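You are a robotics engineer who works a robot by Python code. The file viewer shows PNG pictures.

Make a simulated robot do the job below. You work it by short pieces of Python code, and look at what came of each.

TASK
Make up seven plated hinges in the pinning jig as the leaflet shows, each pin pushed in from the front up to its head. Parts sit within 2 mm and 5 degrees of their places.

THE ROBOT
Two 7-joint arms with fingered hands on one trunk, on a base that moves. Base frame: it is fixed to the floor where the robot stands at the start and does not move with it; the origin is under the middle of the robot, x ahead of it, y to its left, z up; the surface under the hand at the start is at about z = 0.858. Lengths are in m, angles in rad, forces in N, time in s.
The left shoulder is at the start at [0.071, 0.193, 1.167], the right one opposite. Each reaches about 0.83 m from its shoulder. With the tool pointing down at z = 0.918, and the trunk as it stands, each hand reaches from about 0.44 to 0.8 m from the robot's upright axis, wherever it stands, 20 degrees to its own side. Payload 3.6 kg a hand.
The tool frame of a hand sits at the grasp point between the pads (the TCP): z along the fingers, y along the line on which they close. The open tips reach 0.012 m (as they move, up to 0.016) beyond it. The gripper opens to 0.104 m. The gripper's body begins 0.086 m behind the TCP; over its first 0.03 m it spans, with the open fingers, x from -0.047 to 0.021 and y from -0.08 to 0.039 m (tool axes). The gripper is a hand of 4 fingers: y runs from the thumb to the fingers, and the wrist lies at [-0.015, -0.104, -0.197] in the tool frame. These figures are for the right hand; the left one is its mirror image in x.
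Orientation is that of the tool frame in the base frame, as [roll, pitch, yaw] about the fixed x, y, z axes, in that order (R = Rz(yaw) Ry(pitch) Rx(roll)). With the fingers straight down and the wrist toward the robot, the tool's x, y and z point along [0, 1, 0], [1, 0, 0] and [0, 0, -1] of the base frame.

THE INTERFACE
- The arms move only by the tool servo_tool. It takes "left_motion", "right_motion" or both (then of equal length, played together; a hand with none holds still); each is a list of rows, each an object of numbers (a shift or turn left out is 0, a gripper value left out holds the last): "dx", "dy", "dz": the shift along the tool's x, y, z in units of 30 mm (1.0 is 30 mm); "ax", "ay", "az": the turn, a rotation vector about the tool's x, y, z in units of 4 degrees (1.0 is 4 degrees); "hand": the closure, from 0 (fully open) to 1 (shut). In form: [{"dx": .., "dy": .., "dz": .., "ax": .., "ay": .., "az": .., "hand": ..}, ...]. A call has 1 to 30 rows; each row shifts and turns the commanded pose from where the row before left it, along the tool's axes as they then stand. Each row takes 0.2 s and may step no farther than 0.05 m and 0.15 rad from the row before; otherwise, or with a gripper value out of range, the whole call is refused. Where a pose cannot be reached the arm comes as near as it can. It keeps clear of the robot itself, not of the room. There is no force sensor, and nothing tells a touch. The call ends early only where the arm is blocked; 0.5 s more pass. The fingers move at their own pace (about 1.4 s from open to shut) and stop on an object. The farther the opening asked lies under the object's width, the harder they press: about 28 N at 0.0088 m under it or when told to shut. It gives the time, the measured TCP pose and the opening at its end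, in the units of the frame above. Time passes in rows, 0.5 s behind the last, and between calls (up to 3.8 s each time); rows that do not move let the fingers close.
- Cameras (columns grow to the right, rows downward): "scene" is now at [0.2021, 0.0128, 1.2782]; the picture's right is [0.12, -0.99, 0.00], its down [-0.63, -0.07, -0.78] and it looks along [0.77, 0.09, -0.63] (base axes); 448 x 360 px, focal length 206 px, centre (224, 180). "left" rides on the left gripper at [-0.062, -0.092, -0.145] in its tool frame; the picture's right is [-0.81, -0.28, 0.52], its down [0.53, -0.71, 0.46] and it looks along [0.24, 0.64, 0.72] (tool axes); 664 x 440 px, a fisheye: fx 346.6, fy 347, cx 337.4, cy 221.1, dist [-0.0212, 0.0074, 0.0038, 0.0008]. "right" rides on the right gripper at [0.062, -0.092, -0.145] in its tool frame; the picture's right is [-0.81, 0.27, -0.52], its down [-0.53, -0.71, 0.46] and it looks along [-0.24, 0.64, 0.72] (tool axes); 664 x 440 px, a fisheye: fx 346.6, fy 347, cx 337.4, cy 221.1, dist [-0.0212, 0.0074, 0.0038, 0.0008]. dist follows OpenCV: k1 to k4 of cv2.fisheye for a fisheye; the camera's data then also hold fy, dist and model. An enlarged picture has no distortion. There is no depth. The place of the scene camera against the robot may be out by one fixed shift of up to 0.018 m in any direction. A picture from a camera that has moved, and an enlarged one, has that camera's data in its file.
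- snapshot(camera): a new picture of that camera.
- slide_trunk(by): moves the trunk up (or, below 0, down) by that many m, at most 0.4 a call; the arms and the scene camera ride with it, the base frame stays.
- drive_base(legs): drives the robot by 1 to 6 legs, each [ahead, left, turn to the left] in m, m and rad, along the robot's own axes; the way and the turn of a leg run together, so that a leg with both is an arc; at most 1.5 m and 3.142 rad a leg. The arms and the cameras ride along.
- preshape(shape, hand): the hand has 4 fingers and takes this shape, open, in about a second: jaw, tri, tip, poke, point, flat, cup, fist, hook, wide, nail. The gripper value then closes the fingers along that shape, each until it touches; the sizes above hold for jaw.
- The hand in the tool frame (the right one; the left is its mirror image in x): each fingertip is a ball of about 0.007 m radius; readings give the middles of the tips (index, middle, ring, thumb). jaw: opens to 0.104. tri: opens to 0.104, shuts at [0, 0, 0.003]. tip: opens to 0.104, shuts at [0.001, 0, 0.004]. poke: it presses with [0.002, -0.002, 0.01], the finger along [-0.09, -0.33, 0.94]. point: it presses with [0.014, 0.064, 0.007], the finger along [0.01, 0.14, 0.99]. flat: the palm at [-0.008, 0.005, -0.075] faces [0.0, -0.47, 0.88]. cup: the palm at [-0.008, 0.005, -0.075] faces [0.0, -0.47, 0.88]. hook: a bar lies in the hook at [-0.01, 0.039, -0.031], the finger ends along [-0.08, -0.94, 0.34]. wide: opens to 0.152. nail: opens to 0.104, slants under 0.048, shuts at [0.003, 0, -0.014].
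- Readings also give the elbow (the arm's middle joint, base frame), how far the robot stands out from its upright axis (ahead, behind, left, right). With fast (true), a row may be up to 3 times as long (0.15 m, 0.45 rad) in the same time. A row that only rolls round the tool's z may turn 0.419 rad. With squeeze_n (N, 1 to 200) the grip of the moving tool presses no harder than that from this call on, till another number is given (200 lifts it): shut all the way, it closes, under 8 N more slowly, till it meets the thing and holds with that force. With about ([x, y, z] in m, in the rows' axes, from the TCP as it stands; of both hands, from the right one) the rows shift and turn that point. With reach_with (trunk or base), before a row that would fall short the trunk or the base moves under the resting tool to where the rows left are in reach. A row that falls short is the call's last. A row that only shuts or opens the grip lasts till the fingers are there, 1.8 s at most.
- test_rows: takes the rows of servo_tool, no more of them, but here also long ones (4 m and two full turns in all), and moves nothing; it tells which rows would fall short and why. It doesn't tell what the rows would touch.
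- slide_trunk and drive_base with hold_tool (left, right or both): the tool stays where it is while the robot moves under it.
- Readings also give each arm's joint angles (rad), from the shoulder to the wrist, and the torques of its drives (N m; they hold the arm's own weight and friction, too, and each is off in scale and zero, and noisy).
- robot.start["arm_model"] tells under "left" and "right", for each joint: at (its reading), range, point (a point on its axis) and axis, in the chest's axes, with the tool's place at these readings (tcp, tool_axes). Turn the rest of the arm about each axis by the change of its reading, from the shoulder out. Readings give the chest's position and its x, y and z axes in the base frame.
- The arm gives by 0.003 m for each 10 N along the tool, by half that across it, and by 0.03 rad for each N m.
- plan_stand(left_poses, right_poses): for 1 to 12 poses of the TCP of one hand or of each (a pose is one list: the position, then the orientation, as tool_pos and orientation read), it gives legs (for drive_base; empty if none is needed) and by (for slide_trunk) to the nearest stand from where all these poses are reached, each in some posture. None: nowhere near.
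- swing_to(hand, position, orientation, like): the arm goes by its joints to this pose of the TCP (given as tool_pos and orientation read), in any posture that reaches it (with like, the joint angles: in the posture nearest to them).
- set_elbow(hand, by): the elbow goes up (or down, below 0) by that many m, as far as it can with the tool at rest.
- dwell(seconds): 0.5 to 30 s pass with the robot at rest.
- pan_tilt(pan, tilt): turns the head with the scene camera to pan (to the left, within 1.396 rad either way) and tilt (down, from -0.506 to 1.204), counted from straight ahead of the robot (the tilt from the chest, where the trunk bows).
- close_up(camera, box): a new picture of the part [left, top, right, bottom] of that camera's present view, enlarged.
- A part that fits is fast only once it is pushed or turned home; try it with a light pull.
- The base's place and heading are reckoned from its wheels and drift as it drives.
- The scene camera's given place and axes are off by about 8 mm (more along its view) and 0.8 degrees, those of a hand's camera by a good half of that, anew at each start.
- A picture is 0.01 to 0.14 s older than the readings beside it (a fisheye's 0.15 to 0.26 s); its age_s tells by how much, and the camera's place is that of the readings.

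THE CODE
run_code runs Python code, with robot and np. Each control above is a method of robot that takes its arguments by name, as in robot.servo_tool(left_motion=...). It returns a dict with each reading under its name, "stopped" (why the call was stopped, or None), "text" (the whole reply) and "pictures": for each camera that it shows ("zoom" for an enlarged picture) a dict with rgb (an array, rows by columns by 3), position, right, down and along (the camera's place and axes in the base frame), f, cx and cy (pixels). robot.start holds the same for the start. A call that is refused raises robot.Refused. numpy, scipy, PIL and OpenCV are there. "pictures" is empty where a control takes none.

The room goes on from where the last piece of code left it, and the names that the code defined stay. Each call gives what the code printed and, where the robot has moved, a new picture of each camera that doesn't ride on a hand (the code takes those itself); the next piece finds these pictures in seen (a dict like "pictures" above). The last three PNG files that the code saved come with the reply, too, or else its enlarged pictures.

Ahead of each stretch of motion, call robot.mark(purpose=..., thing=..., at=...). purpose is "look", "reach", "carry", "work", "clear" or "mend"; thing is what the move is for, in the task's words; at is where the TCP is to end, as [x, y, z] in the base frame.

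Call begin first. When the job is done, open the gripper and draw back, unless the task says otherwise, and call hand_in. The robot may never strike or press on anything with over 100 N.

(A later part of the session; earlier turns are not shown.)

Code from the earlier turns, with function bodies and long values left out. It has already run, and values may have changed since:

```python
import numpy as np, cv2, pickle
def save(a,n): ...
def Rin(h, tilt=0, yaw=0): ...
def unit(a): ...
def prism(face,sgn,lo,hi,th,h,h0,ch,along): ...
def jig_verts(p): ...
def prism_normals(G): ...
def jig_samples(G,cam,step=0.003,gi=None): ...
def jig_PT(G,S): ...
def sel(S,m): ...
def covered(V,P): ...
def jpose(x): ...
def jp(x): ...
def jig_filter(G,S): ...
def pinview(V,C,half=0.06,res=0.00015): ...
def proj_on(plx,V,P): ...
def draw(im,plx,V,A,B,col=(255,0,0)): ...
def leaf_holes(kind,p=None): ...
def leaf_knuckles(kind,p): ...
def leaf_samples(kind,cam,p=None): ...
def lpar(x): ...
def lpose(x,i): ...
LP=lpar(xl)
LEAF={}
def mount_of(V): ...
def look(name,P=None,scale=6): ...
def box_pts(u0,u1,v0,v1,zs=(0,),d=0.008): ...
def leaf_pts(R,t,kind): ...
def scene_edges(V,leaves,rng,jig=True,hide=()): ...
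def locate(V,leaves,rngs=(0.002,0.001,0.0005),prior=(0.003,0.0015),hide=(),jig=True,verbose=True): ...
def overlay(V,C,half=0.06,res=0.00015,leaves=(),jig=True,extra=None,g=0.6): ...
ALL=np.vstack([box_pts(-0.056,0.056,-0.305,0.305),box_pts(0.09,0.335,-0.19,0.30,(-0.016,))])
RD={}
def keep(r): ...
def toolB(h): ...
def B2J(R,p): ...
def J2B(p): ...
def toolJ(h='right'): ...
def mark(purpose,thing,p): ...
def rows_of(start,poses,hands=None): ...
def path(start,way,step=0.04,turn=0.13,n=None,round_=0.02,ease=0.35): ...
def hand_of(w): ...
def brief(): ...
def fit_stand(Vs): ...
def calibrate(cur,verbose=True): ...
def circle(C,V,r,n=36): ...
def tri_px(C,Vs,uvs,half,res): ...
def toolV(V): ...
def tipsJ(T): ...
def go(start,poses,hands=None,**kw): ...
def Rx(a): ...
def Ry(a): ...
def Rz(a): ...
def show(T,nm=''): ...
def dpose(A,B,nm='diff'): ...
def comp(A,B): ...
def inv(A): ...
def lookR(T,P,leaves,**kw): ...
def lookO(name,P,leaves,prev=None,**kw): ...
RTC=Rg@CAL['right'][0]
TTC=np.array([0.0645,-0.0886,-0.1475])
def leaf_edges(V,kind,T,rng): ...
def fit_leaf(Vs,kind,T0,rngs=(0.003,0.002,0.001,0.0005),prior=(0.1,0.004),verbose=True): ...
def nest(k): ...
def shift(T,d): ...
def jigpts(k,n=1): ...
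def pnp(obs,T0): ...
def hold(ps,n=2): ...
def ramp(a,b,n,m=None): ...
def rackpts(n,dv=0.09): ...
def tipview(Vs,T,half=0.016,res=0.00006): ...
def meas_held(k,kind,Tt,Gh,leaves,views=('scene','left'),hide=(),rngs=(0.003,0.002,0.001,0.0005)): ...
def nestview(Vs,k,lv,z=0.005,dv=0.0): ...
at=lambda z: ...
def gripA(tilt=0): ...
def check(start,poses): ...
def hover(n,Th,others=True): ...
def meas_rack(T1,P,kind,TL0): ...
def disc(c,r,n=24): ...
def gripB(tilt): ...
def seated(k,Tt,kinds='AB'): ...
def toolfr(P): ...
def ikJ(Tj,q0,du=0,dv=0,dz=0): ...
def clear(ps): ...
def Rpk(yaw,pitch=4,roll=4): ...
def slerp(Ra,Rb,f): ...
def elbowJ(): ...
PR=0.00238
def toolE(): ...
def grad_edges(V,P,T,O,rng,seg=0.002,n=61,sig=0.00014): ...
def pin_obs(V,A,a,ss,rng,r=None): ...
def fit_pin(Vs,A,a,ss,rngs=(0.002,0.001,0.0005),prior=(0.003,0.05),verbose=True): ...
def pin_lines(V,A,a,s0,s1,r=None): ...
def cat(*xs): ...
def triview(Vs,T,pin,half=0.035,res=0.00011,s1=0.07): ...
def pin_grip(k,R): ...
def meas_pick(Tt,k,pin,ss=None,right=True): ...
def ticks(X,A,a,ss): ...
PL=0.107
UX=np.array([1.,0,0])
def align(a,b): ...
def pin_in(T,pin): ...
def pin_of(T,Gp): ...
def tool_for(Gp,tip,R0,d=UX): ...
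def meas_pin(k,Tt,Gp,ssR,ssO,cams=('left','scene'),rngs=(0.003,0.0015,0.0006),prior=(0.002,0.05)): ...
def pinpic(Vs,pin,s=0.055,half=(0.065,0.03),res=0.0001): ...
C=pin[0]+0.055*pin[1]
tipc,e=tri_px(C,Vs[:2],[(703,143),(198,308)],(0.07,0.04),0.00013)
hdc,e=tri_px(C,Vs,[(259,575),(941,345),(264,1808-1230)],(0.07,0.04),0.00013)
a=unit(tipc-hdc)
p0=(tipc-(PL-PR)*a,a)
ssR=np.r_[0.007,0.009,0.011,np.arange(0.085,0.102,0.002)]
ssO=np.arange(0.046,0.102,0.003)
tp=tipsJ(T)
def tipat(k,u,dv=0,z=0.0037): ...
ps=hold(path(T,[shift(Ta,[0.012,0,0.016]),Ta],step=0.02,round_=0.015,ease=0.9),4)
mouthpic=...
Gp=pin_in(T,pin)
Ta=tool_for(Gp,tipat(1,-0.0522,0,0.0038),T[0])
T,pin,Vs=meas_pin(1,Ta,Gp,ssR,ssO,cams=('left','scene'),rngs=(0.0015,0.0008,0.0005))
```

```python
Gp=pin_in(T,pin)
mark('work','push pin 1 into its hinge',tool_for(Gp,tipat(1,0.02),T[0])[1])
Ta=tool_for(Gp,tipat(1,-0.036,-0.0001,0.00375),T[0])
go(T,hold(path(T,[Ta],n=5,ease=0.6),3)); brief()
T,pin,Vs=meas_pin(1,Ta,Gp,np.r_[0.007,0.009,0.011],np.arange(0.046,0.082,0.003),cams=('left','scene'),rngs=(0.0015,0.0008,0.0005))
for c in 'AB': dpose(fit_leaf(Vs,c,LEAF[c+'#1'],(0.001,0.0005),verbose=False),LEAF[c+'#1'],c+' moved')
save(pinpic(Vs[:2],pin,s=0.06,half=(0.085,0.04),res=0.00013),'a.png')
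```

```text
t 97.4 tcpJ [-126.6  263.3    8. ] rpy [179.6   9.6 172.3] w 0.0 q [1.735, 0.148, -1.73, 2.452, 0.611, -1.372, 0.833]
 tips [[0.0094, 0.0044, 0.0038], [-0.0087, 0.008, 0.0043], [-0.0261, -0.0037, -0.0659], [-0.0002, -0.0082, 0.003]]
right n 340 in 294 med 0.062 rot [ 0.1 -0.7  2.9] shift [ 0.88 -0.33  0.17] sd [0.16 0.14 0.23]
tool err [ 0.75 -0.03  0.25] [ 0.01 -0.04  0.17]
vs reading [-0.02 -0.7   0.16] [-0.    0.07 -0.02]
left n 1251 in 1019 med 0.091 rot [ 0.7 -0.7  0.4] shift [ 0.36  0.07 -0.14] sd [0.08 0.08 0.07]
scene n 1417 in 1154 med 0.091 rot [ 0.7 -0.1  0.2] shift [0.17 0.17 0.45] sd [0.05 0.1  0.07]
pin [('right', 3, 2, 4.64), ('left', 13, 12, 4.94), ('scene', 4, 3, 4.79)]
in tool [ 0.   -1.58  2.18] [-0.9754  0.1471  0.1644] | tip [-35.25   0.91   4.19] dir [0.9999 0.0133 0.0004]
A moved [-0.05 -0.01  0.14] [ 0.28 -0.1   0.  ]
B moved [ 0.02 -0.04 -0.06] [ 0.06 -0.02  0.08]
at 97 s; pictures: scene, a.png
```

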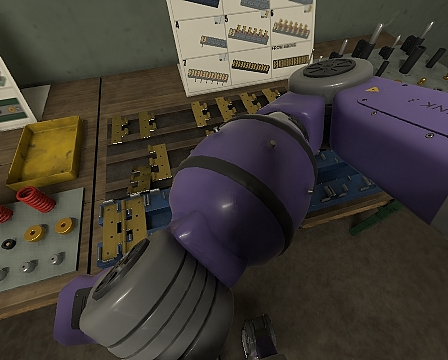

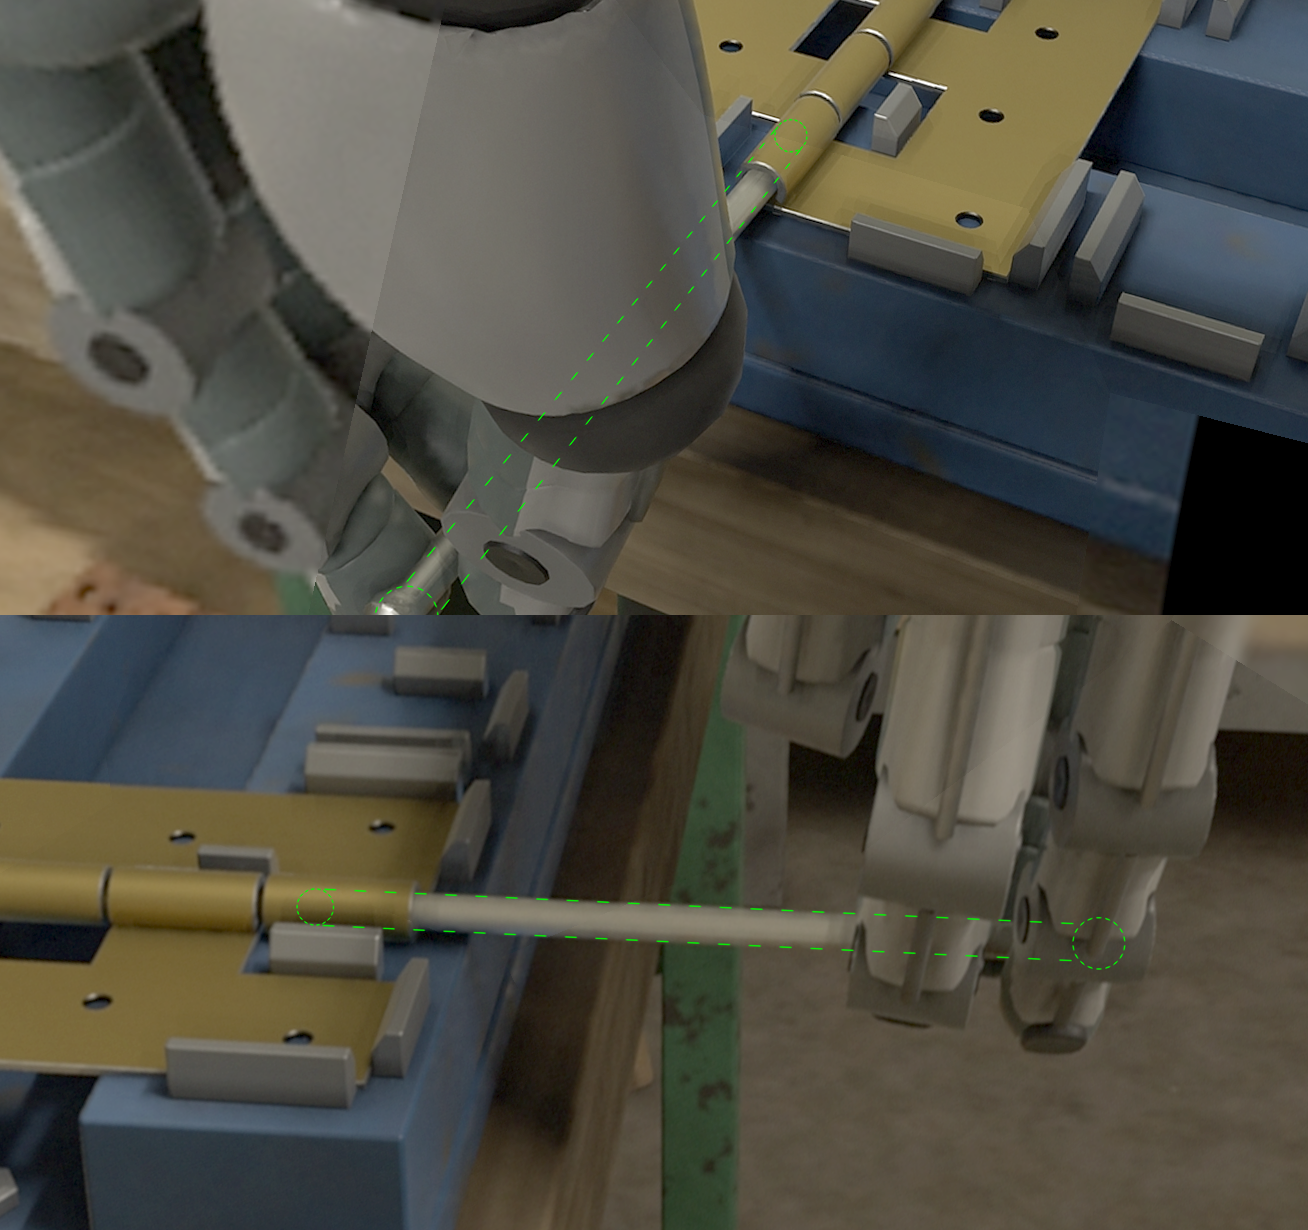

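```python
Ta=(T[0],T[1]+[0.046,0,-0.0002])
go(T,hold(path(T,[Ta],n=8,ease=0.5),3)); brief()
T,pin,Vs=meas_pin(1,Ta,Gp,np.r_[0.007,0.009,0.011],np.arange(0.036,0.044,0.002),cams=('left',),rngs=(0.0008,),prior=(0.0003,0.005))
for c in 'AB': dpose(fit_leaf(Vs,c,LEAF[c+'#1'],(0.001,0.0005),verbose=False),LEAF[c+'#1'],c+' moved')
save(pinpic(Vs[:2],pin,s=0.03,half=(0.065,0.035),res=0.0001),'a.png')
```

```text
t 99.7 tcpJ [-79.8 262.2   8.2] rpy [179.6   9.6 172.3] w 0.0 q [1.792, 0.239, -1.693, 2.363, 0.707, -1.227, 0.714]
 tips [[0.0094, 0.0044, 0.0038], [-0.0087, 0.008, 0.0043], [-0.0261, -0.0037, -0.0659], [-0.0002, -0.0082, 0.003]]
right n 263 in 230 med 0.062 rot [-1.2 -0.8  1. ] shift [-0.04 -0.56  0.39] sd [0.17 0.23 0.29]
tool err [-0.01 -0.62  0.38] [-0.07 -0.04  0.06]
vs reading [-0.89 -0.18  0.12] [-0.07  0.02  0.04]
left n 1077 in 905 med 0.084 rot [ 0.9 -1.2  0.3] shift [ 0.3   0.14 -0.1 ] sd [0.09 0.13 0.1 ]
pin [('right', 3, 3, 4.49), ('left', 4, 3, 4.66)]
in tool [ 0.   -1.4   2.31] [-0.9769  0.1365  0.1642] | tip [10.75 -0.41  4.35] dir [1.     0.0036 0.0015]
A moved [0.   0.01 0.1 ] [ 0.08  0.09 -0.  ]
B moved [-0.11  0.07  0.01] [ 0.17  0.11 -0.12]
at 100 s; pictures: scene, a.png
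```

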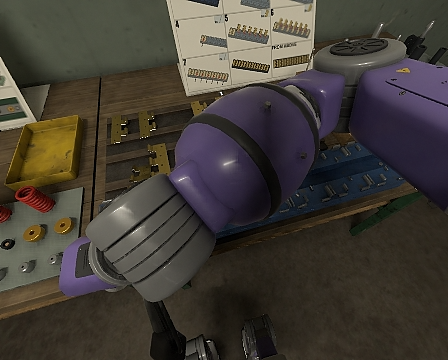

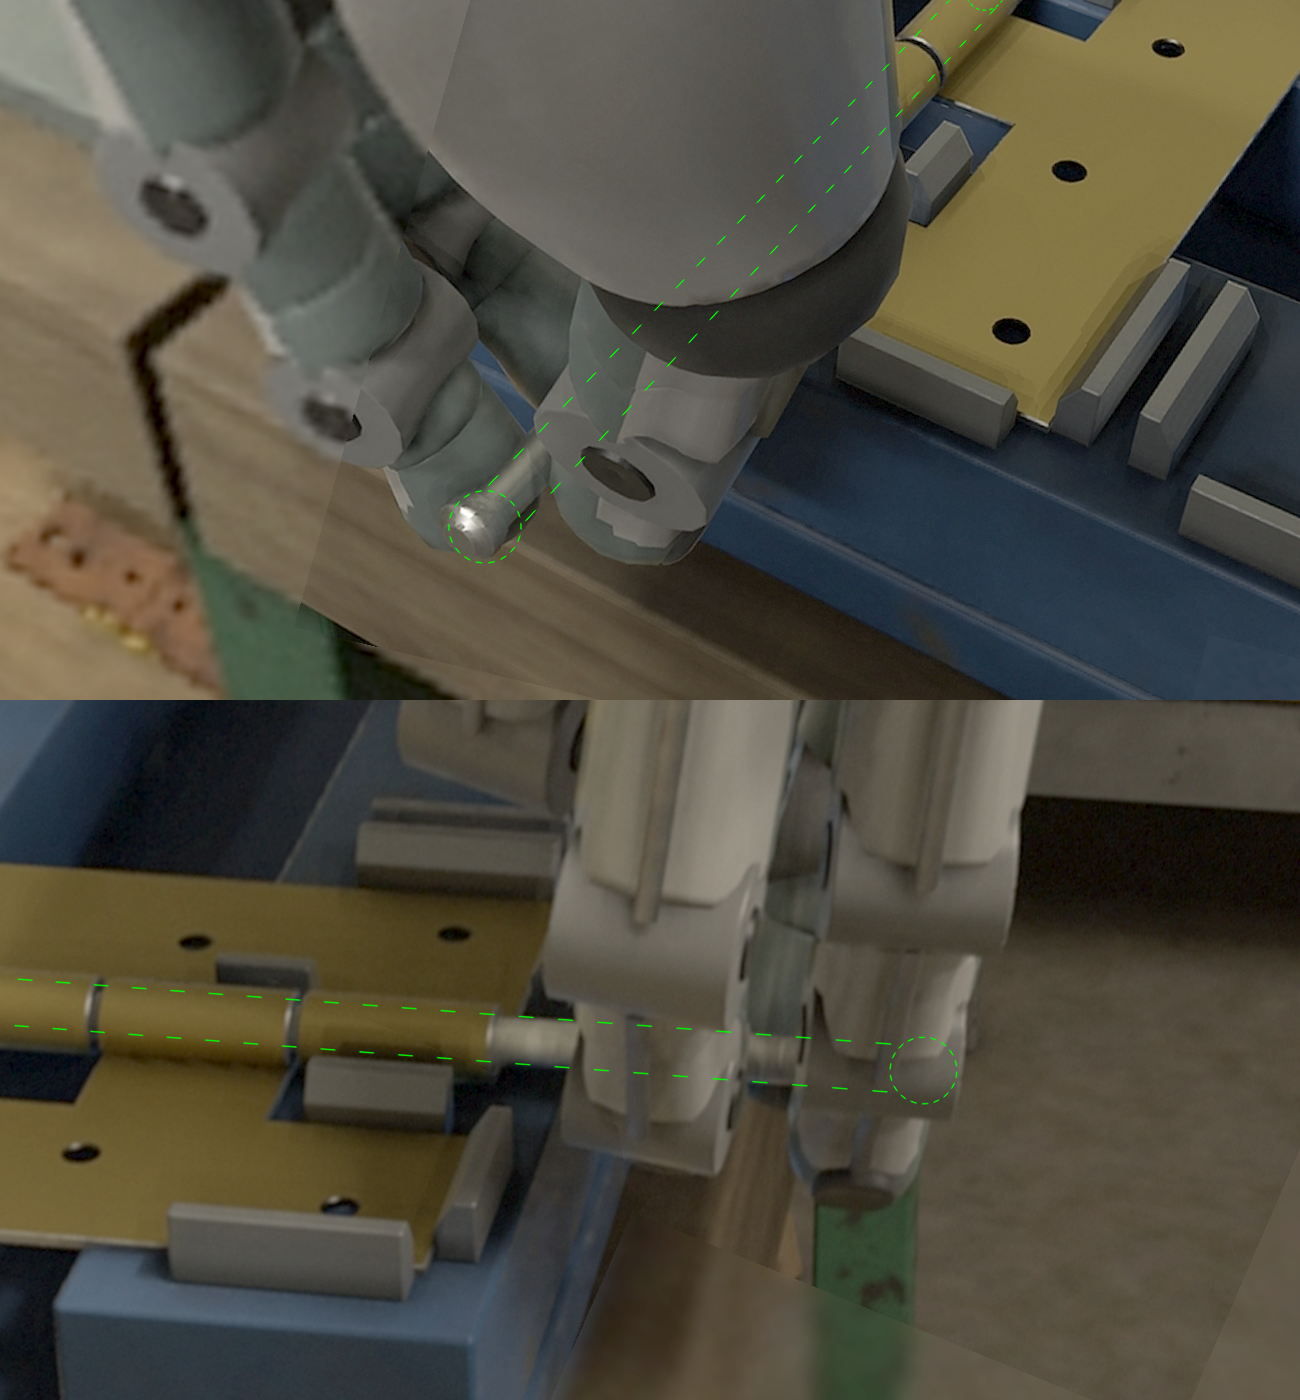

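```python
head=pin[0].copy(); head[1:]=tipat(1,0)[1:]
MID=np.array([-0.009,0.006,0.004])
def push_pose(R,k,u,z=0.0068,dv=0): return R,tipat(k,u,dv,z)-R@MID
Tb=(T[0],np.r_[push_pose(T[0],1,head[0]-0.012)[1][0],T[1][1:]])
Tp=push_pose(T[0],1,head[0]-0.012); show(T);show(Tb);show(Tp)
go(T,[T],[hand_of(0.018)],squeeze_n=200); brief()
ps=path(T,[Tb],n=3,ease=0.6)+hold(path(Tb,[Tp],n=2),4)
go(T,ps,[None]*3+[1.0]*6,squeeze_n=8); brief()
def meas_push(k,Tt,head):
    Pp=np.vstack([box_pts(-0.03,0.05,-0.016,0.016,(0,))+head,jigpts(k,1)]); lv=list(LEAF)
    V=look('right'); V.R=Tt[0]@RTC; V.t=Tt[1]+Tt[0]@TTC; V.cover(robot,Pp,4.5); locate(V,lv,(0.002,0.001,0.0005),prior=(0.004,0.0015))
    T=toolV(V); dpose(T,Tt,'tool err')
    Vs=[V]+[lookO(c,np.vstack([Pp,ALL[::3]]),lv) for c in ('left','scene')]
    print('tips',((tipsJ(T)[[0,1,3]]-nest(k)[1])*1000).round(1).tolist())
    return T,Vs
def pushpic(Vs,T,head,half=0.025,res=0.00008):
    tp=tipsJ(T)
    return np.hstack([overlay(X,head,half,res,jig=False,extra=cat(circle(head+[0.0026,0,0],X,0.0033),ticks(X,head,UX,np.arange(-0.004,0.011,0.002)),*[circle(tp[i],X,r) for i,r in((0,.0068),(1,.0068),(3,.0075))])) for X in Vs])
T,Vs=meas_push(1,Tp,head); save(pushpic(Vs,T,head),'a.png')
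```

```text
[-80.3  262.28   6.5 ] [179.65   9.58 172.3 ]
 [-118.51  262.28    6.5 ] [179.65   9.58 172.3 ]
 [-118.51  256.91    9.21] [179.65   9.58 172.3 ]
t 101.1 tcpJ [-79.9 262.2   8.3] rpy [179.6   9.6 172.3] w 0.0189 q [1.792, 0.237, -1.693, 2.365, 0.707, -1.227, 0.716]
 tips [[0.0087, 0.0157, 0.0041], [-0.0084, 0.0154, 0.0039], [-0.0248, -0.0066, -0.0565], [-0.0004, -0.0165, 0.0019]]
t 103.4 tcpJ [-117.6  257.9   10.7] rpy [179.6   9.6 172.3] w 0.0 q [1.77, 0.178, -1.723, 2.459, 0.639, -1.342, 0.827]
 tips [[0.0078, 0.0042, 0.0044], [-0.0087, 0.0023, 0.0042], [-0.024, -0.0073, -0.0613], [-0.0008, -0.0043, 0.0024]]
right n 346 in 298 med 0.077 rot [ 0.5  1.  -0.6] shift [-0.23  0.77 -0.1 ] sd [0.15 0.15 0.23]
tool err [-0.31  0.78 -0.16] [ 0.03  0.06 -0.04]
left n 1228 in 947 med 0.101 rot [ 0.7 -1.3  0.1] shift [ 0.34  0.13 -0.22] sd [0.08 0.09 0.08]
scene n 1312 in 1043 med 0.095 rot [ 0.9 -0.1  0.2] shift [0.09 0.07 0.47] sd [0.05 0.11 0.06]
tips [[-125.2, 1.2, 3.4], [-109.3, -2.9, 6.4], [-118.2, -8.3, 6.8]]
at 103 s; pictures: scene, a.png
```

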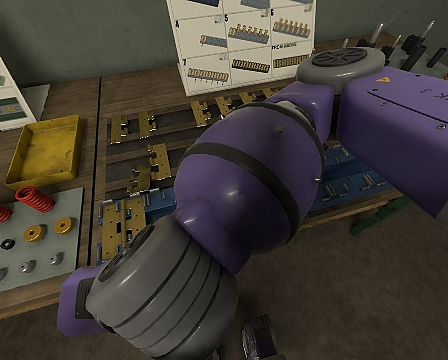

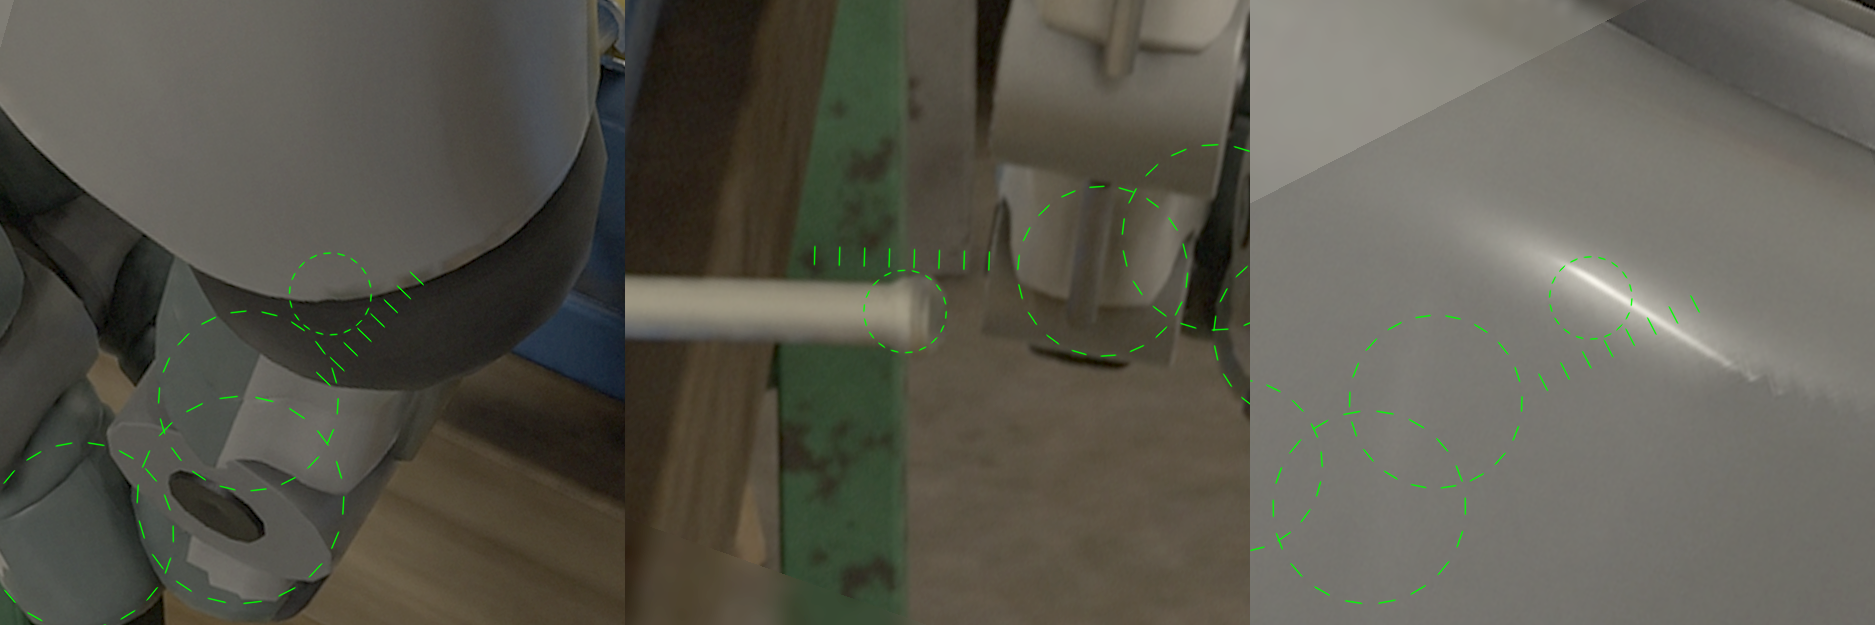

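```python
MID=np.array([-0.0087,0.0026,0.0042])
T1=push_pose(T[0],1,-0.104,dv=-0.0005); T2=push_pose(T[0],1,-0.063,dv=-0.0005)
go(T,hold([T1]+path(T1,[T2],n=7,ease=0.7),4)); brief()
head=tipat(1,-0.0565)
T,Vs=meas_push(1,T2,head); save(pushpic(Vs,T,head),'a.png')
for c in 'AB': dpose(fit_leaf(Vs,c,LEAF[c+'#1'],(0.001,0.0005),verbose=False),LEAF[c+'#1'],c+' moved')
save(overlay(Vs[1],tipat(1,0),(0.075,0.03),0.0001,jig=False),'b.png')
```

```text
t 105.9 tcpJ [-72.8 260.1  11.5] rpy [179.6   9.6 172.3] w 0.0 q [1.805, 0.26, -1.682, 2.358, 0.73, -1.208, 0.693]
 tips [[0.0085, 0.0027, 0.003], [-0.0087, 0.0023, 0.0042], [-0.0259, -0.004, -0.0663], [-0.0008, -0.0043, 0.0024]]
right n 250 in 230 med 0.070 rot [ 0.1 -0.8  0.7] shift [-0.07 -0.53 -0.45] sd [0.15 0.26 0.3 ]
tool err [-0.02 -0.46 -0.37] [ 0.   -0.04  0.04]
left n 1101 in 900 med 0.084 rot [ 0.9 -1.1  0.5] shift [ 0.28 -0.01 -0.1 ] sd [0.09 0.13 0.1 ]
scene n 727 in 565 med 0.098 rot [ 0.8 -0.4  0.5] shift [ 0.06 -0.02  0.24] sd [0.11 0.12 0.12]
tips [[-80.0, 1.4, 4.8], [-63.1, -1.2, 6.4], [-72.0, -6.7, 6.9]]
A moved [ 0.06  0.1  -0.01] [ 0.01 -0.01 -0.18]
B moved [-0.09  0.15  0.01] [ 0.23  0.14 -0.08]
at 106 s; pictures: scene, a.png, b.png
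```

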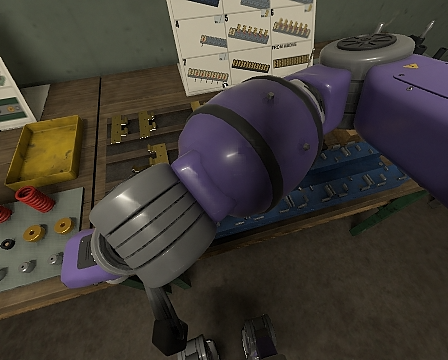

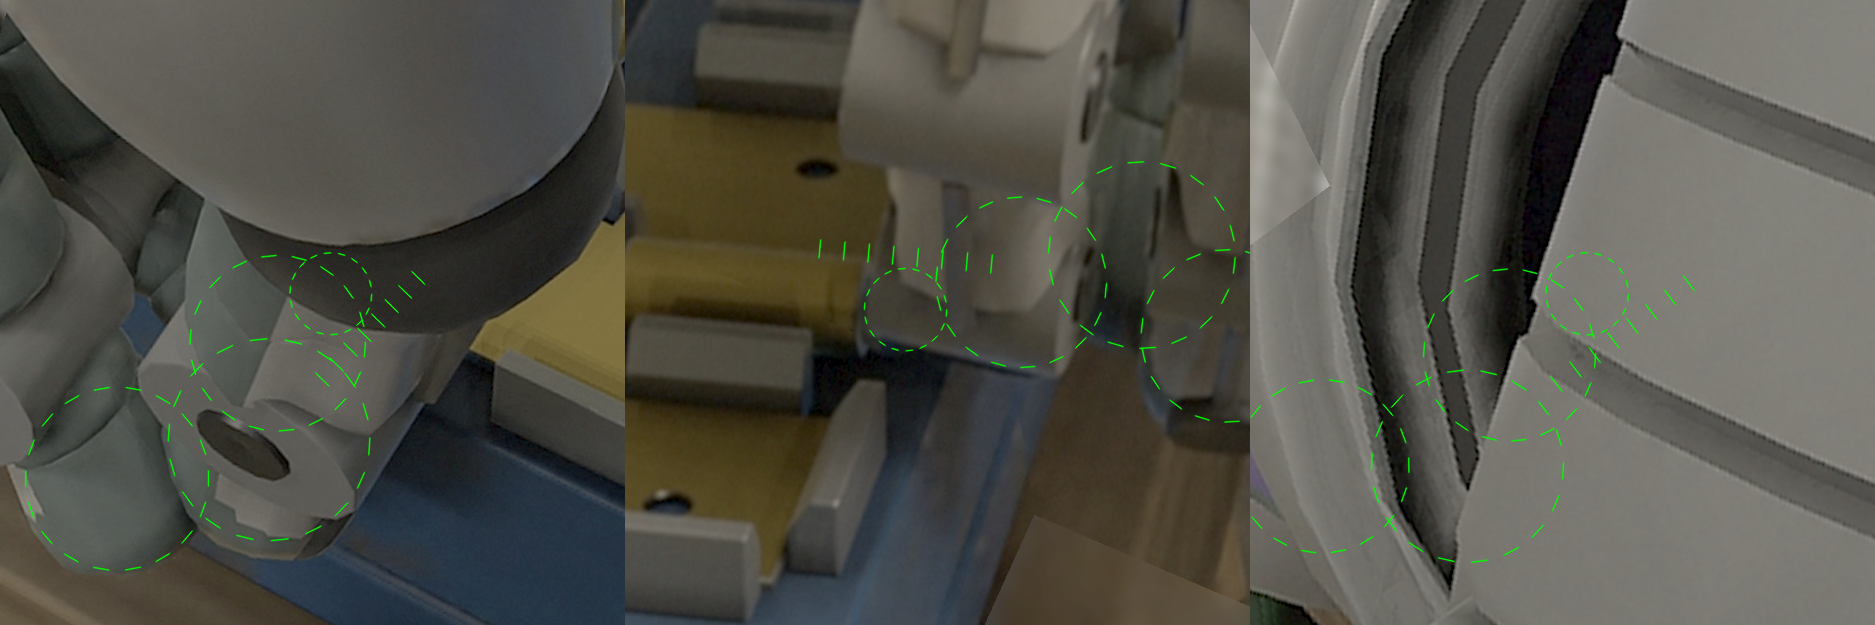

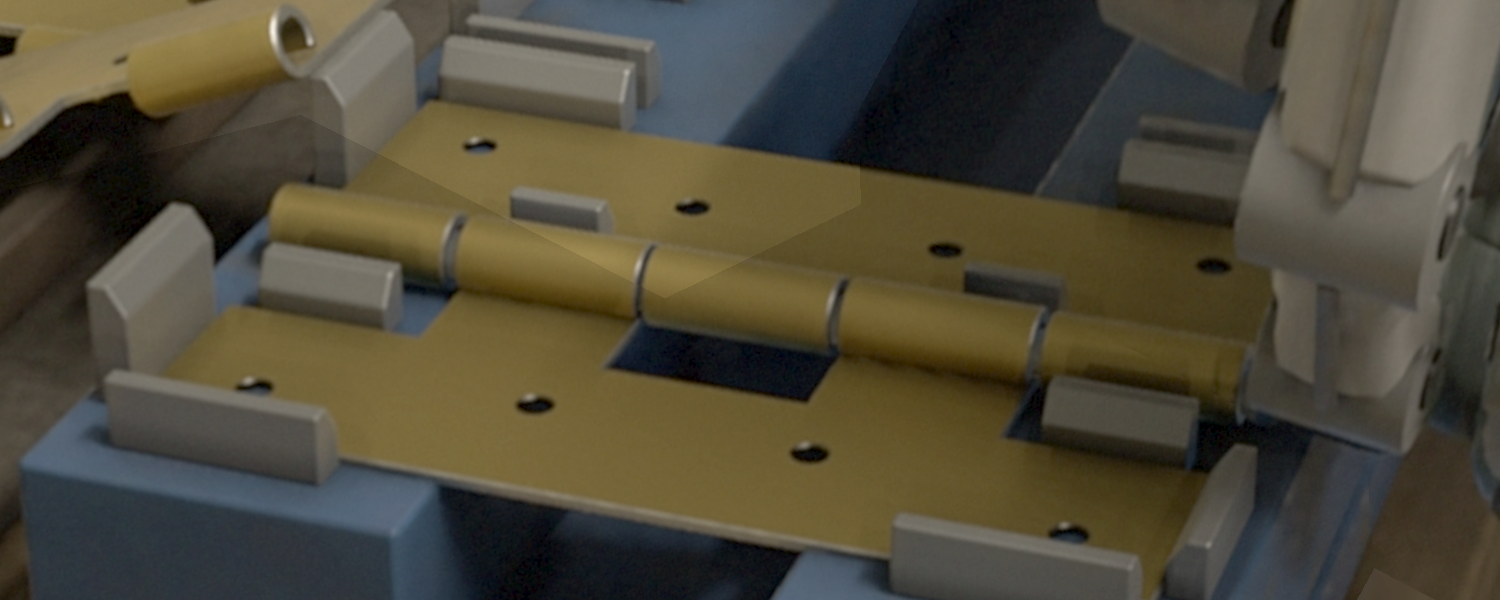

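```python
T3=shift(T,[0.0033,0.0004,0.0002])
go(T,hold(path(T,[T3],n=2),2)); brief(); print(RD['right_joint torques'])
mark('clear','pin 1',T3[1]+[-0.012,0,0.03])
T4=shift(T3,[-0.014,-0.005,0.03])
go(T3,hold(path(T3,[shift(T3,[-0.01,0,0.004]),T4],n=4,round_=0.005,ease=0.7),2),[None]*2+[hand_of(0.04)]*4,squeeze_n=200); brief()
T,Vs=meas_push(1,T4,tipat(1,-0.055))
def headpic(Vs,k): return np.hstack([overlay(X,tipat(k,-0.052),0.01,0.00003,jig=False,extra=ticks(X,tipat(k,0),UX,np.arange(-0.058,-0.0495,0.001))) for X in Vs])[:,:1998]
save(headpic(Vs,1),'a.png')
```

```text
t 106.8 tcpJ [-71.3 260.   13.2] rpy [179.6   9.5 172.4] w 0.0 q [1.808, 0.262, -1.679, 2.353, 0.74, -1.199, 0.684]
 tips [[0.0085, 0.0027, 0.003], [-0.0091, 0.0032, 0.0032], [-0.0259, -0.004, -0.0663], [-0.0004, -0.004, 0.0031]]
[12.05, 0.01, 6.93, 0.84, -1.11, 0.03, 0.0]
t 108.3 tcpJ [-84.4 254.   41.6] rpy [179.6   9.6 172.3] w 0.037 q [1.864, 0.248, -1.625, 2.423, 0.808, -1.262, 0.738]
 tips [[0.0087, 0.0272, 0.0042], [-0.008, 0.0275, 0.0042], [-0.0252, -0.006, -0.0548], [0.0, -0.0275, 0.0031]]
right n 249 in 192 med 0.100 rot [-0.6 -0.5  0.4] shift [-0.35 -0.37 -0.12] sd [0.14 0.31 0.33]
tool err [-0.31 -0.42 -0.12] [-0.04 -0.03  0.02]
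left n 1083 in 875 med 0.088 rot [ 0.9 -1.3  0.7] shift [ 0.28 -0.12 -0.25] sd [0.09 0.12 0.1 ]
scene n 622 in 477 med 0.104 rot [1.2 0.4 0.5] shift [0.35 0.02 0.76] sd [0.16 0.11 0.17]
tips [[-87.8, 20.7, 33.8], [-71.4, 18.8, 36.6], [-86.7, -34.6, 36.0]]
at 108 s; pictures: scene, a.png
```

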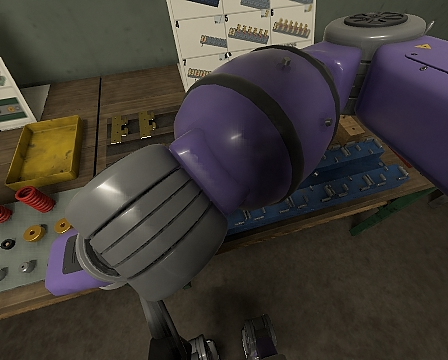

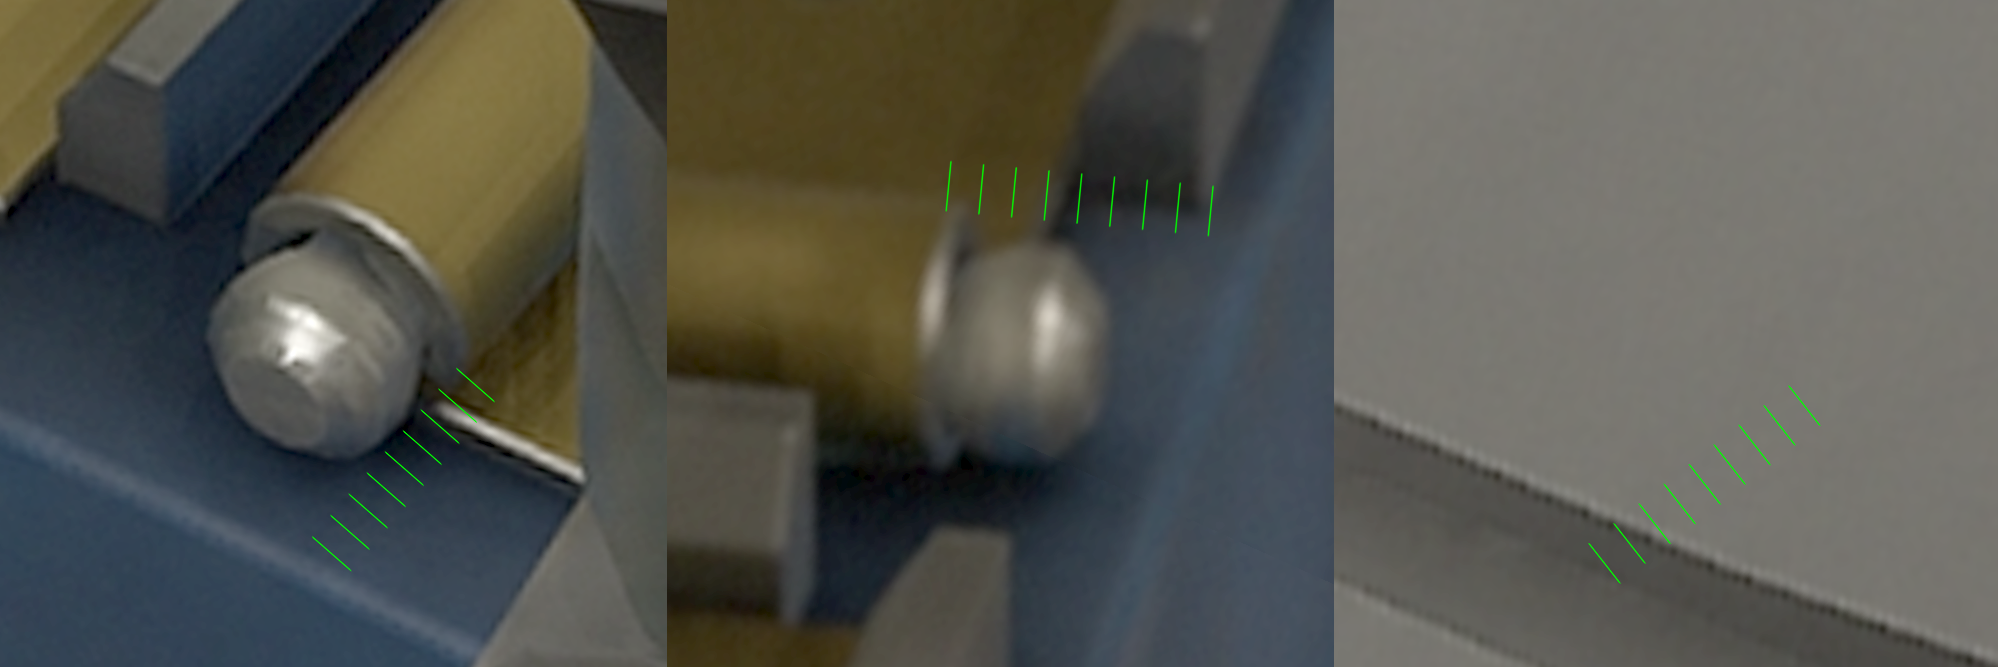

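```python
lib=r'''
def racklist(): return [n for n in LEAF]
def to_hover(T,n,grip,w,up=0.045,thing='three-knuckle leaf',h=0.018):
    Tg=comp(LEAF[n],grip); Th=shift(Tg,[0,0,h]); d=unit(np.r_[(Th[1]-T[1])[:2],0]); ztop=max(0.042,T[1][2])
    mark('reach',thing,Tg[1])
    way=[(T[0],np.r_[T[1][:2]+(d[:2]*0.0 if T[1][2]<0.035 else d[:2]*0.02),ztop]),(Th[0],np.r_[Th[1][:2]-d[:2]*0.03,max(0.036,Th[1][2]+0.015)]),Th]
    ps=hold(path(T,way,step=0.035,round_=0.022,ease=0.8),4)
    assert check(T,ps)
    go(T,ps,[None]+[hand_of(w)]*(len(ps)-1),squeeze_n=200); brief()
    return Th
def at_hover(n,Th,grip):
    u,v=LEAF[n][1][:2]; lv=[m for m in LEAF if m!=n]
    P=np.vstack([rackpts(n,0.11),box_pts(0.09,0.2,v-0.13,v+0.03,(-0.016,)) if u>0.2 else box_pts(-0.02,0.056,v-0.1,v+0.08),box_pts(-0.01,0.01,-0.04,0.04,(-0.01,0.01))+Th[1]])
    V=lookR(Th,P,list(LEAF),scale=4.5); S=lookO('scene',np.vstack([P,ALL[::3]]),lv)
    X=fit_leaf([V,S],n[0],LEAF[n],(0.002,0.001,0.0005)); dpose(X,LEAF[n],'leaf vs model')
    T=toolV(V); dpose(T,Th,'tool err'); dpose(T,toolE(),'vs reading')
    print('tips in leaf',((tipsJ(T)[[0,3]]-X[1])@X[0]*1000).round(1).tolist())
    return T,X,[V,S],P
def take(T,n,X,grip,P):
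    Tg=comp(X,grip)
    go(T,hold(path(T,[(Tg[0],Tg[1]+(T[1]-Tg[1])*[0,0,0.55]),Tg],n=4,round_=0.004,ease=0.8),1))
    go(Tg,[Tg,Tg],[1.0,None],squeeze_n=5); brief()
    del LEAF[n]; lv=list(LEAF)
    V=lookR(Tg,P,lv,scale=4.5); T=toolV(V); dpose(T,Tg,'tool err'); S=lookO('scene',np.vstack([P,ALL[::3]]),lv)
    TL=fit_leaf([V,S],n[0],X); dpose(TL,X,'leaf moved')
    print('tips in leaf',((tipsJ(T)[[0,3]]-TL[1])@TL[0]*1000).round(1).tolist(),'pinch centre in leaf',((T[1]+T[0]@[0,0,0.0037]-TL[1])@TL[0]*1000).round(1))
    return T,TL,[V,S]
def carry(T,TL,k,kind,h):
    Gh=comp(inv(T),TL); Tt=comp(shift(nest(k),[0,0,h]),inv(Gh)); d=unit(np.r_[(Tt[1]-T[1])[:2],0])
    mark('carry',('three' if kind=='A' else 'two')+'-knuckle leaf to nest %d'%k,Tt[1]-[0,0,h-(0 if kind=='A' else 0.015)])
    way=[(T[0],T[1]+[0,0,0.014]),(slerp(T[0],Tt[0],0.3),np.r_[T[1][:2]+d[:2]*0.012,0.038]),(Tt[0],np.r_[Tt[1][:2]-d[:2]*0.018,0.038]),Tt]
    ps=hold(path(T,way,step=0.028,round_=0.02,ease=0.85),4)
    assert check(T,ps)
    go(T,ps); brief()
    assert RD['right_grip_width']>0.015,'leaf lost'
    T,TL,Vs=meas_held(k,kind,Tt,Gh,list(LEAF))
    return T,TL,Vs
def lowerA(T,TL,k):
    Gh=comp(inv(T),TL); at=lambda z:comp(shift(nest(k),[0,0,z]),inv(Gh)); Tt=at(0.0001)
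    go(T,hold([at(0.0125),at(0.009),at(0.0055),at(0.002),Tt],3)); brief()
    return meas_held(k,'A',Tt,Gh,list(LEAF),views=('scene',))
def pair(Vs,C,lv,half=0.06): return np.hstack([overlay(V,C,half,0.00024,leaves=lv,jig=False) for V in Vs])
'''
open('lib20.py','w').write(lib); exec(lib)
keep(robot.preshape(shape='tip',hand='right'))
gA=gripA(0); gA=(gA[0],gA[1]+[0,0,-0.0002])
Th=to_hover(T,'A2',gA,0.047)
T,X,Vs,P=at_hover('A2',Th,gA)
save(pair(Vs,X[1],[('A',X)]),'a.png')
```

```text
t 112.7 tcpJ [145.1 188.7  10.4] rpy [ 174.4    0.1 -179.4] w 0.0475 q [1.815, 0.487, -1.499, 1.571, 1.784, -0.894, -0.67]
 tips [[0.0001, 0.0311, 0.0039], [-0.0099, -0.0041, -0.0463], [-0.0252, -0.006, -0.0548], [0.0003, -0.0323, 0.0029]]
right n 589 in 476 med 0.100 rot [ 4.1 -1.3 -3.3] shift [-0.45  0.23  0.35] sd [0.09 0.11 0.07]
scene n 2254 in 1922 med 0.083 rot [ 0.6 -0.3  0.3] shift [0.17 0.18 0.41] sd [0.04 0.06 0.05]
leaf [('right', 90, 90), ('scene', 137, 128)] med 0.069 sd [0.25 0.08 0.06] [0.06 0.04 0.08]
leaf vs model [0.1  0.23 0.02] [ 0.19 -0.14  0.02]
tool err [0.07 0.58 0.85] [ 0.23 -0.07 -0.19]
vs reading [ 0.45 -1.48 -0.81] [ 0.15  0.   -0.03]
tips in leaf [[0.0, 14.6, 23.1], [-0.4, -48.6, 18.0]]
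at 113 s; pictures: scene, a.png
```

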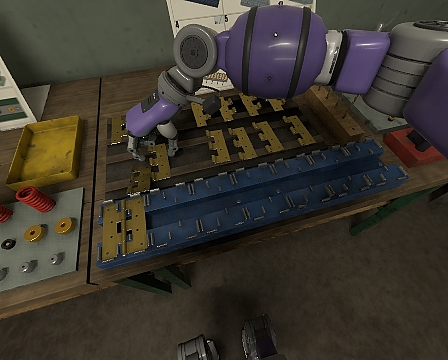

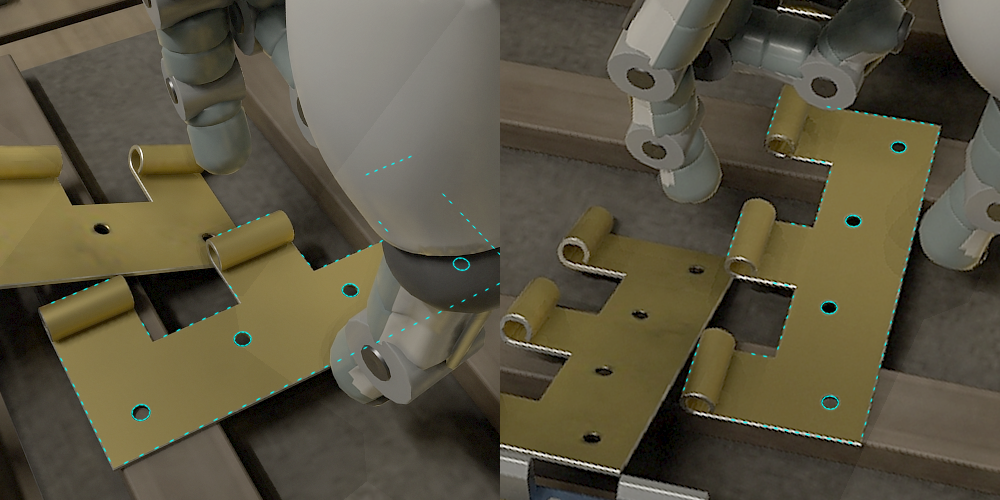

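```python
import inspect, os
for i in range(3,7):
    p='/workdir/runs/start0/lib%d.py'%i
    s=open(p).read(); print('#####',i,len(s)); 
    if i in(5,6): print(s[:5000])
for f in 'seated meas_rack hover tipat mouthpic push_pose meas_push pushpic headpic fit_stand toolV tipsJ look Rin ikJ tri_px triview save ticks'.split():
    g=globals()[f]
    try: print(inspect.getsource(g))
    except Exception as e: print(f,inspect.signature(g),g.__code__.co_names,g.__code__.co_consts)
show(T,'T'); show(X,'X'); show(gA,'gA'); brief()
save(pair(Vs,X[1]+[0,-0.017,0],[('A',X)]),'a.png') if False else None
```

```text
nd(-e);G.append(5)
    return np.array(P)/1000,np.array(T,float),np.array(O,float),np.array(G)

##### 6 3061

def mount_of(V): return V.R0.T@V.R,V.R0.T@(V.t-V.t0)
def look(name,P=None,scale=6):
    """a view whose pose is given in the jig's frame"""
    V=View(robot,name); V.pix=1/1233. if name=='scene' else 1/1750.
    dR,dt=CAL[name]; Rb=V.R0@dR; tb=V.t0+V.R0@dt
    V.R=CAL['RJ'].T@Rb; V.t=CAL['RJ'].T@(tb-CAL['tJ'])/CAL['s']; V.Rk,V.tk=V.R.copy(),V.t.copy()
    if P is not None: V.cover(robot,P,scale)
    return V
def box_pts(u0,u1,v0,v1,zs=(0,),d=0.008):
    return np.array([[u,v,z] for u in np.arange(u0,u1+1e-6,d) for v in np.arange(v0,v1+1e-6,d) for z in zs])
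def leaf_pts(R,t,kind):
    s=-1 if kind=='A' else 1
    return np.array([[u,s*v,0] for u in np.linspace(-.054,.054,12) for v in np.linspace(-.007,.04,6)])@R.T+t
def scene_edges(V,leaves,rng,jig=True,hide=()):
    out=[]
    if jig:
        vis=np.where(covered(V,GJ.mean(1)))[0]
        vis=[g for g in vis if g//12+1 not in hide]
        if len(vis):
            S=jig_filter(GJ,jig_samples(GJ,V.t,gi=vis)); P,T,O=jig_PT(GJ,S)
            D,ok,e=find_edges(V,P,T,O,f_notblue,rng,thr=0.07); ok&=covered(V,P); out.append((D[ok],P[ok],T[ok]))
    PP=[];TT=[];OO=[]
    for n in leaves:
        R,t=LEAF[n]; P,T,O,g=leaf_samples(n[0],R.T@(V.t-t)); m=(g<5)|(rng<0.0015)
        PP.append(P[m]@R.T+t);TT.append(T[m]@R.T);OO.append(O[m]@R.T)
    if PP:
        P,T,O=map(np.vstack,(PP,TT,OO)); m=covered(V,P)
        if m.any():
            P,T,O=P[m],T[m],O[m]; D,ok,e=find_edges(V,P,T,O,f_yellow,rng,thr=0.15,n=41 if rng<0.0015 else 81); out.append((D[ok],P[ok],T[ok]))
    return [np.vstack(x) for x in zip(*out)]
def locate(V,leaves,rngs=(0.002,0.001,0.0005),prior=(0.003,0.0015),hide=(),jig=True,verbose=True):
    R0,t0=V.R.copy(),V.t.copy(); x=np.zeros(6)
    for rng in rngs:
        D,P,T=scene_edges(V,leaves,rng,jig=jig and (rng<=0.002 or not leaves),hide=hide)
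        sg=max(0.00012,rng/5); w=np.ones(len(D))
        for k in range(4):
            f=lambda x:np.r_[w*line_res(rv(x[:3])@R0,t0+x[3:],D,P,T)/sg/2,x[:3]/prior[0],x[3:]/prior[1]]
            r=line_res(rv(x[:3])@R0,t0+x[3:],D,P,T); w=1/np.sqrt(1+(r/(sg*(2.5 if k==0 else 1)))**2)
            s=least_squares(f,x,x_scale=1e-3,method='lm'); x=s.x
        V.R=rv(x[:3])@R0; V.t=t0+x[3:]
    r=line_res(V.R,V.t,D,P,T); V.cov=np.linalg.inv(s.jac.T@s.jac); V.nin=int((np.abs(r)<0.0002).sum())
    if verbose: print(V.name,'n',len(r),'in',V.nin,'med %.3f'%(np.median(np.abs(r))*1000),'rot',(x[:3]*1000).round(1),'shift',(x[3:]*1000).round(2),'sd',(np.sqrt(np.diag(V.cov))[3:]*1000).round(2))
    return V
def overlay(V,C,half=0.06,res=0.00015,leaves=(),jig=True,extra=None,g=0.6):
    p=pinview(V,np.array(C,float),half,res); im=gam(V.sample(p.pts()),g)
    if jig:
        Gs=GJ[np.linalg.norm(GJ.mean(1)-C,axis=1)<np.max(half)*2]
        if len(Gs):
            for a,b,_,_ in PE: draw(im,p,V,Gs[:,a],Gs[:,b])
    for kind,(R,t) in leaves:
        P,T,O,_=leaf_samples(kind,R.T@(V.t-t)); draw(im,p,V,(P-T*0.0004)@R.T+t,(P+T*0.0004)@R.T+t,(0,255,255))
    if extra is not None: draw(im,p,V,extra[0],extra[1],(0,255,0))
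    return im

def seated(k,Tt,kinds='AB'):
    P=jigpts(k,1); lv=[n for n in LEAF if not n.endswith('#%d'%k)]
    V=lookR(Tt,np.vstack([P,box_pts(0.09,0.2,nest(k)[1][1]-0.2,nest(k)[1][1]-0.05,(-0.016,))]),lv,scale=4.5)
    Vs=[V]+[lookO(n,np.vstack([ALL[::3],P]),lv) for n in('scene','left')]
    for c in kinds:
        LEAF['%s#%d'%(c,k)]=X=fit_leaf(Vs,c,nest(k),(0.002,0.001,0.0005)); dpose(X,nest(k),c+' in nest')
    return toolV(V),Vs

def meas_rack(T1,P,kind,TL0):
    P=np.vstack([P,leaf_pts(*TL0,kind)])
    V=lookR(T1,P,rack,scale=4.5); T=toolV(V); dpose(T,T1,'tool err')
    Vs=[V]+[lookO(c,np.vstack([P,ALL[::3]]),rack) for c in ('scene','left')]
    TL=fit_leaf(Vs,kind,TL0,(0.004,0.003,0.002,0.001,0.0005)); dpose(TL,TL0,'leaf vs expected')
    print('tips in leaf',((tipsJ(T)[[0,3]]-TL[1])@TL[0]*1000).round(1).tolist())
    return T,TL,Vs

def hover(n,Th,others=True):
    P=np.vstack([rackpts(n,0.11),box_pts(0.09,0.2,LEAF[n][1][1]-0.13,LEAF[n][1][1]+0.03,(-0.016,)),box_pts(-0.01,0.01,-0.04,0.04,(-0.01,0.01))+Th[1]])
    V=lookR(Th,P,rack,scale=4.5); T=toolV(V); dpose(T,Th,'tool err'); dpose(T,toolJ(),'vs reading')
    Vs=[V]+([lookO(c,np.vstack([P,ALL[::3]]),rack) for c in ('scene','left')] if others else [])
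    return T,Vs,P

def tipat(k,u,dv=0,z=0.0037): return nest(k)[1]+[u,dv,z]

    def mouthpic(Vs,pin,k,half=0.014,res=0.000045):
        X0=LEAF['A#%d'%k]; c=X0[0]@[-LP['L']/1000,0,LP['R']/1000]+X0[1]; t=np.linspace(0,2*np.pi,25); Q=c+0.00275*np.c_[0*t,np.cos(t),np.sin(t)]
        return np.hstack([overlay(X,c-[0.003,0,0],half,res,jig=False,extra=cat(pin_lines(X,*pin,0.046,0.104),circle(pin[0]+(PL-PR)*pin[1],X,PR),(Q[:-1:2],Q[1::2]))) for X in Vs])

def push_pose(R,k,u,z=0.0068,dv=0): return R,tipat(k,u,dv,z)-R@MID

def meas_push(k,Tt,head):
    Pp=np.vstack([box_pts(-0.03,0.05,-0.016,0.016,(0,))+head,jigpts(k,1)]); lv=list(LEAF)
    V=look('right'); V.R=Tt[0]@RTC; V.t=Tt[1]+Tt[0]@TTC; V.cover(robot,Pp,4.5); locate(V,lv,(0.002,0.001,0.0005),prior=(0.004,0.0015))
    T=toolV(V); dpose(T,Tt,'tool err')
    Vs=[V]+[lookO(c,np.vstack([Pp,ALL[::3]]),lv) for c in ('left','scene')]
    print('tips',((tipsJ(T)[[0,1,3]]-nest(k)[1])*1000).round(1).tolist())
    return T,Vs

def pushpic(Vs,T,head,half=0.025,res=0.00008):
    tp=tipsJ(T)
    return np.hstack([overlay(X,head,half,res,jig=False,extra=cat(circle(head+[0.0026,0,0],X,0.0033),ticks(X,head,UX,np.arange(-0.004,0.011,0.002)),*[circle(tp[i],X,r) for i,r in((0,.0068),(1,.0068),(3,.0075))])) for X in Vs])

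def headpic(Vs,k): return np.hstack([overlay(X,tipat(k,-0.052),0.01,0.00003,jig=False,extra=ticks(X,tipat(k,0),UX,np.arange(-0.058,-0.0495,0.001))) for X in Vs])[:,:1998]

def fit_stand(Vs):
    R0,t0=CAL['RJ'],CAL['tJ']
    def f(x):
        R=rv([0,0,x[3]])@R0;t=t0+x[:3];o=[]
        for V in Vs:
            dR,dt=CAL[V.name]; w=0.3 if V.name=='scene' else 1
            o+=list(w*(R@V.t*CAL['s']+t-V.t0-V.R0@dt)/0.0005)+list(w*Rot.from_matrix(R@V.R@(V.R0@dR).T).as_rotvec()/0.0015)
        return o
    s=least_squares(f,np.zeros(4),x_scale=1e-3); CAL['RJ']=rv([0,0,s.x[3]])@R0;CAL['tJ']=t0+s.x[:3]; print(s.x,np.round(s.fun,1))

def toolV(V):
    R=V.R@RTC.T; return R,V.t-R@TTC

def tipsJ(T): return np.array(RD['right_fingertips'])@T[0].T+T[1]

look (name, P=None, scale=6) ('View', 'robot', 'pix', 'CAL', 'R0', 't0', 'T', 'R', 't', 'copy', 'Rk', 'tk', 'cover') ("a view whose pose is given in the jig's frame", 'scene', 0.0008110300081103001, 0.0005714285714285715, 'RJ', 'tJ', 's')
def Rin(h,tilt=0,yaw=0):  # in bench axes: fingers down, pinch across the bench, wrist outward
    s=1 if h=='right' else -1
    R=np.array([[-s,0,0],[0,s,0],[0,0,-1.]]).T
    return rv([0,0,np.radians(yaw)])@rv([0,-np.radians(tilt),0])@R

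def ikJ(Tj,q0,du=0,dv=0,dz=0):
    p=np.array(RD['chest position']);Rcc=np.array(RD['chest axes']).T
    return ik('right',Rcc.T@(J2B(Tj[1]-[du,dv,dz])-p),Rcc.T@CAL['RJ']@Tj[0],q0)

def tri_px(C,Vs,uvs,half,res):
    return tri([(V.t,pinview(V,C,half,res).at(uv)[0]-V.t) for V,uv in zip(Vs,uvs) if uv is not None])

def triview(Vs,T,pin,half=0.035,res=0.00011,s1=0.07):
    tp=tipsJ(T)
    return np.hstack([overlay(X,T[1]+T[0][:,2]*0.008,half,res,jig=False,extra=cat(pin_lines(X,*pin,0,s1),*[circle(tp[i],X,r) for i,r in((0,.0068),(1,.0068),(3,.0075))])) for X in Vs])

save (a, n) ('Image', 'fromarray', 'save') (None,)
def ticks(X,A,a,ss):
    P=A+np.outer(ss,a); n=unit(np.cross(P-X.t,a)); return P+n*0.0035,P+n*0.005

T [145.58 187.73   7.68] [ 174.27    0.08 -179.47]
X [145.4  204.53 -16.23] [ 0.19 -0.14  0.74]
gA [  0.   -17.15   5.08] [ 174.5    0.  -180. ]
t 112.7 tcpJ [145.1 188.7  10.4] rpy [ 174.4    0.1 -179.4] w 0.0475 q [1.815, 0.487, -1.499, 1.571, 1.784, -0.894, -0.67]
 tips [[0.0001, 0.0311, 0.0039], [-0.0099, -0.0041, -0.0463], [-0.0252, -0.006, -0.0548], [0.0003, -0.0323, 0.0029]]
at 113 s; pictures: none, as the robot has not moved
```

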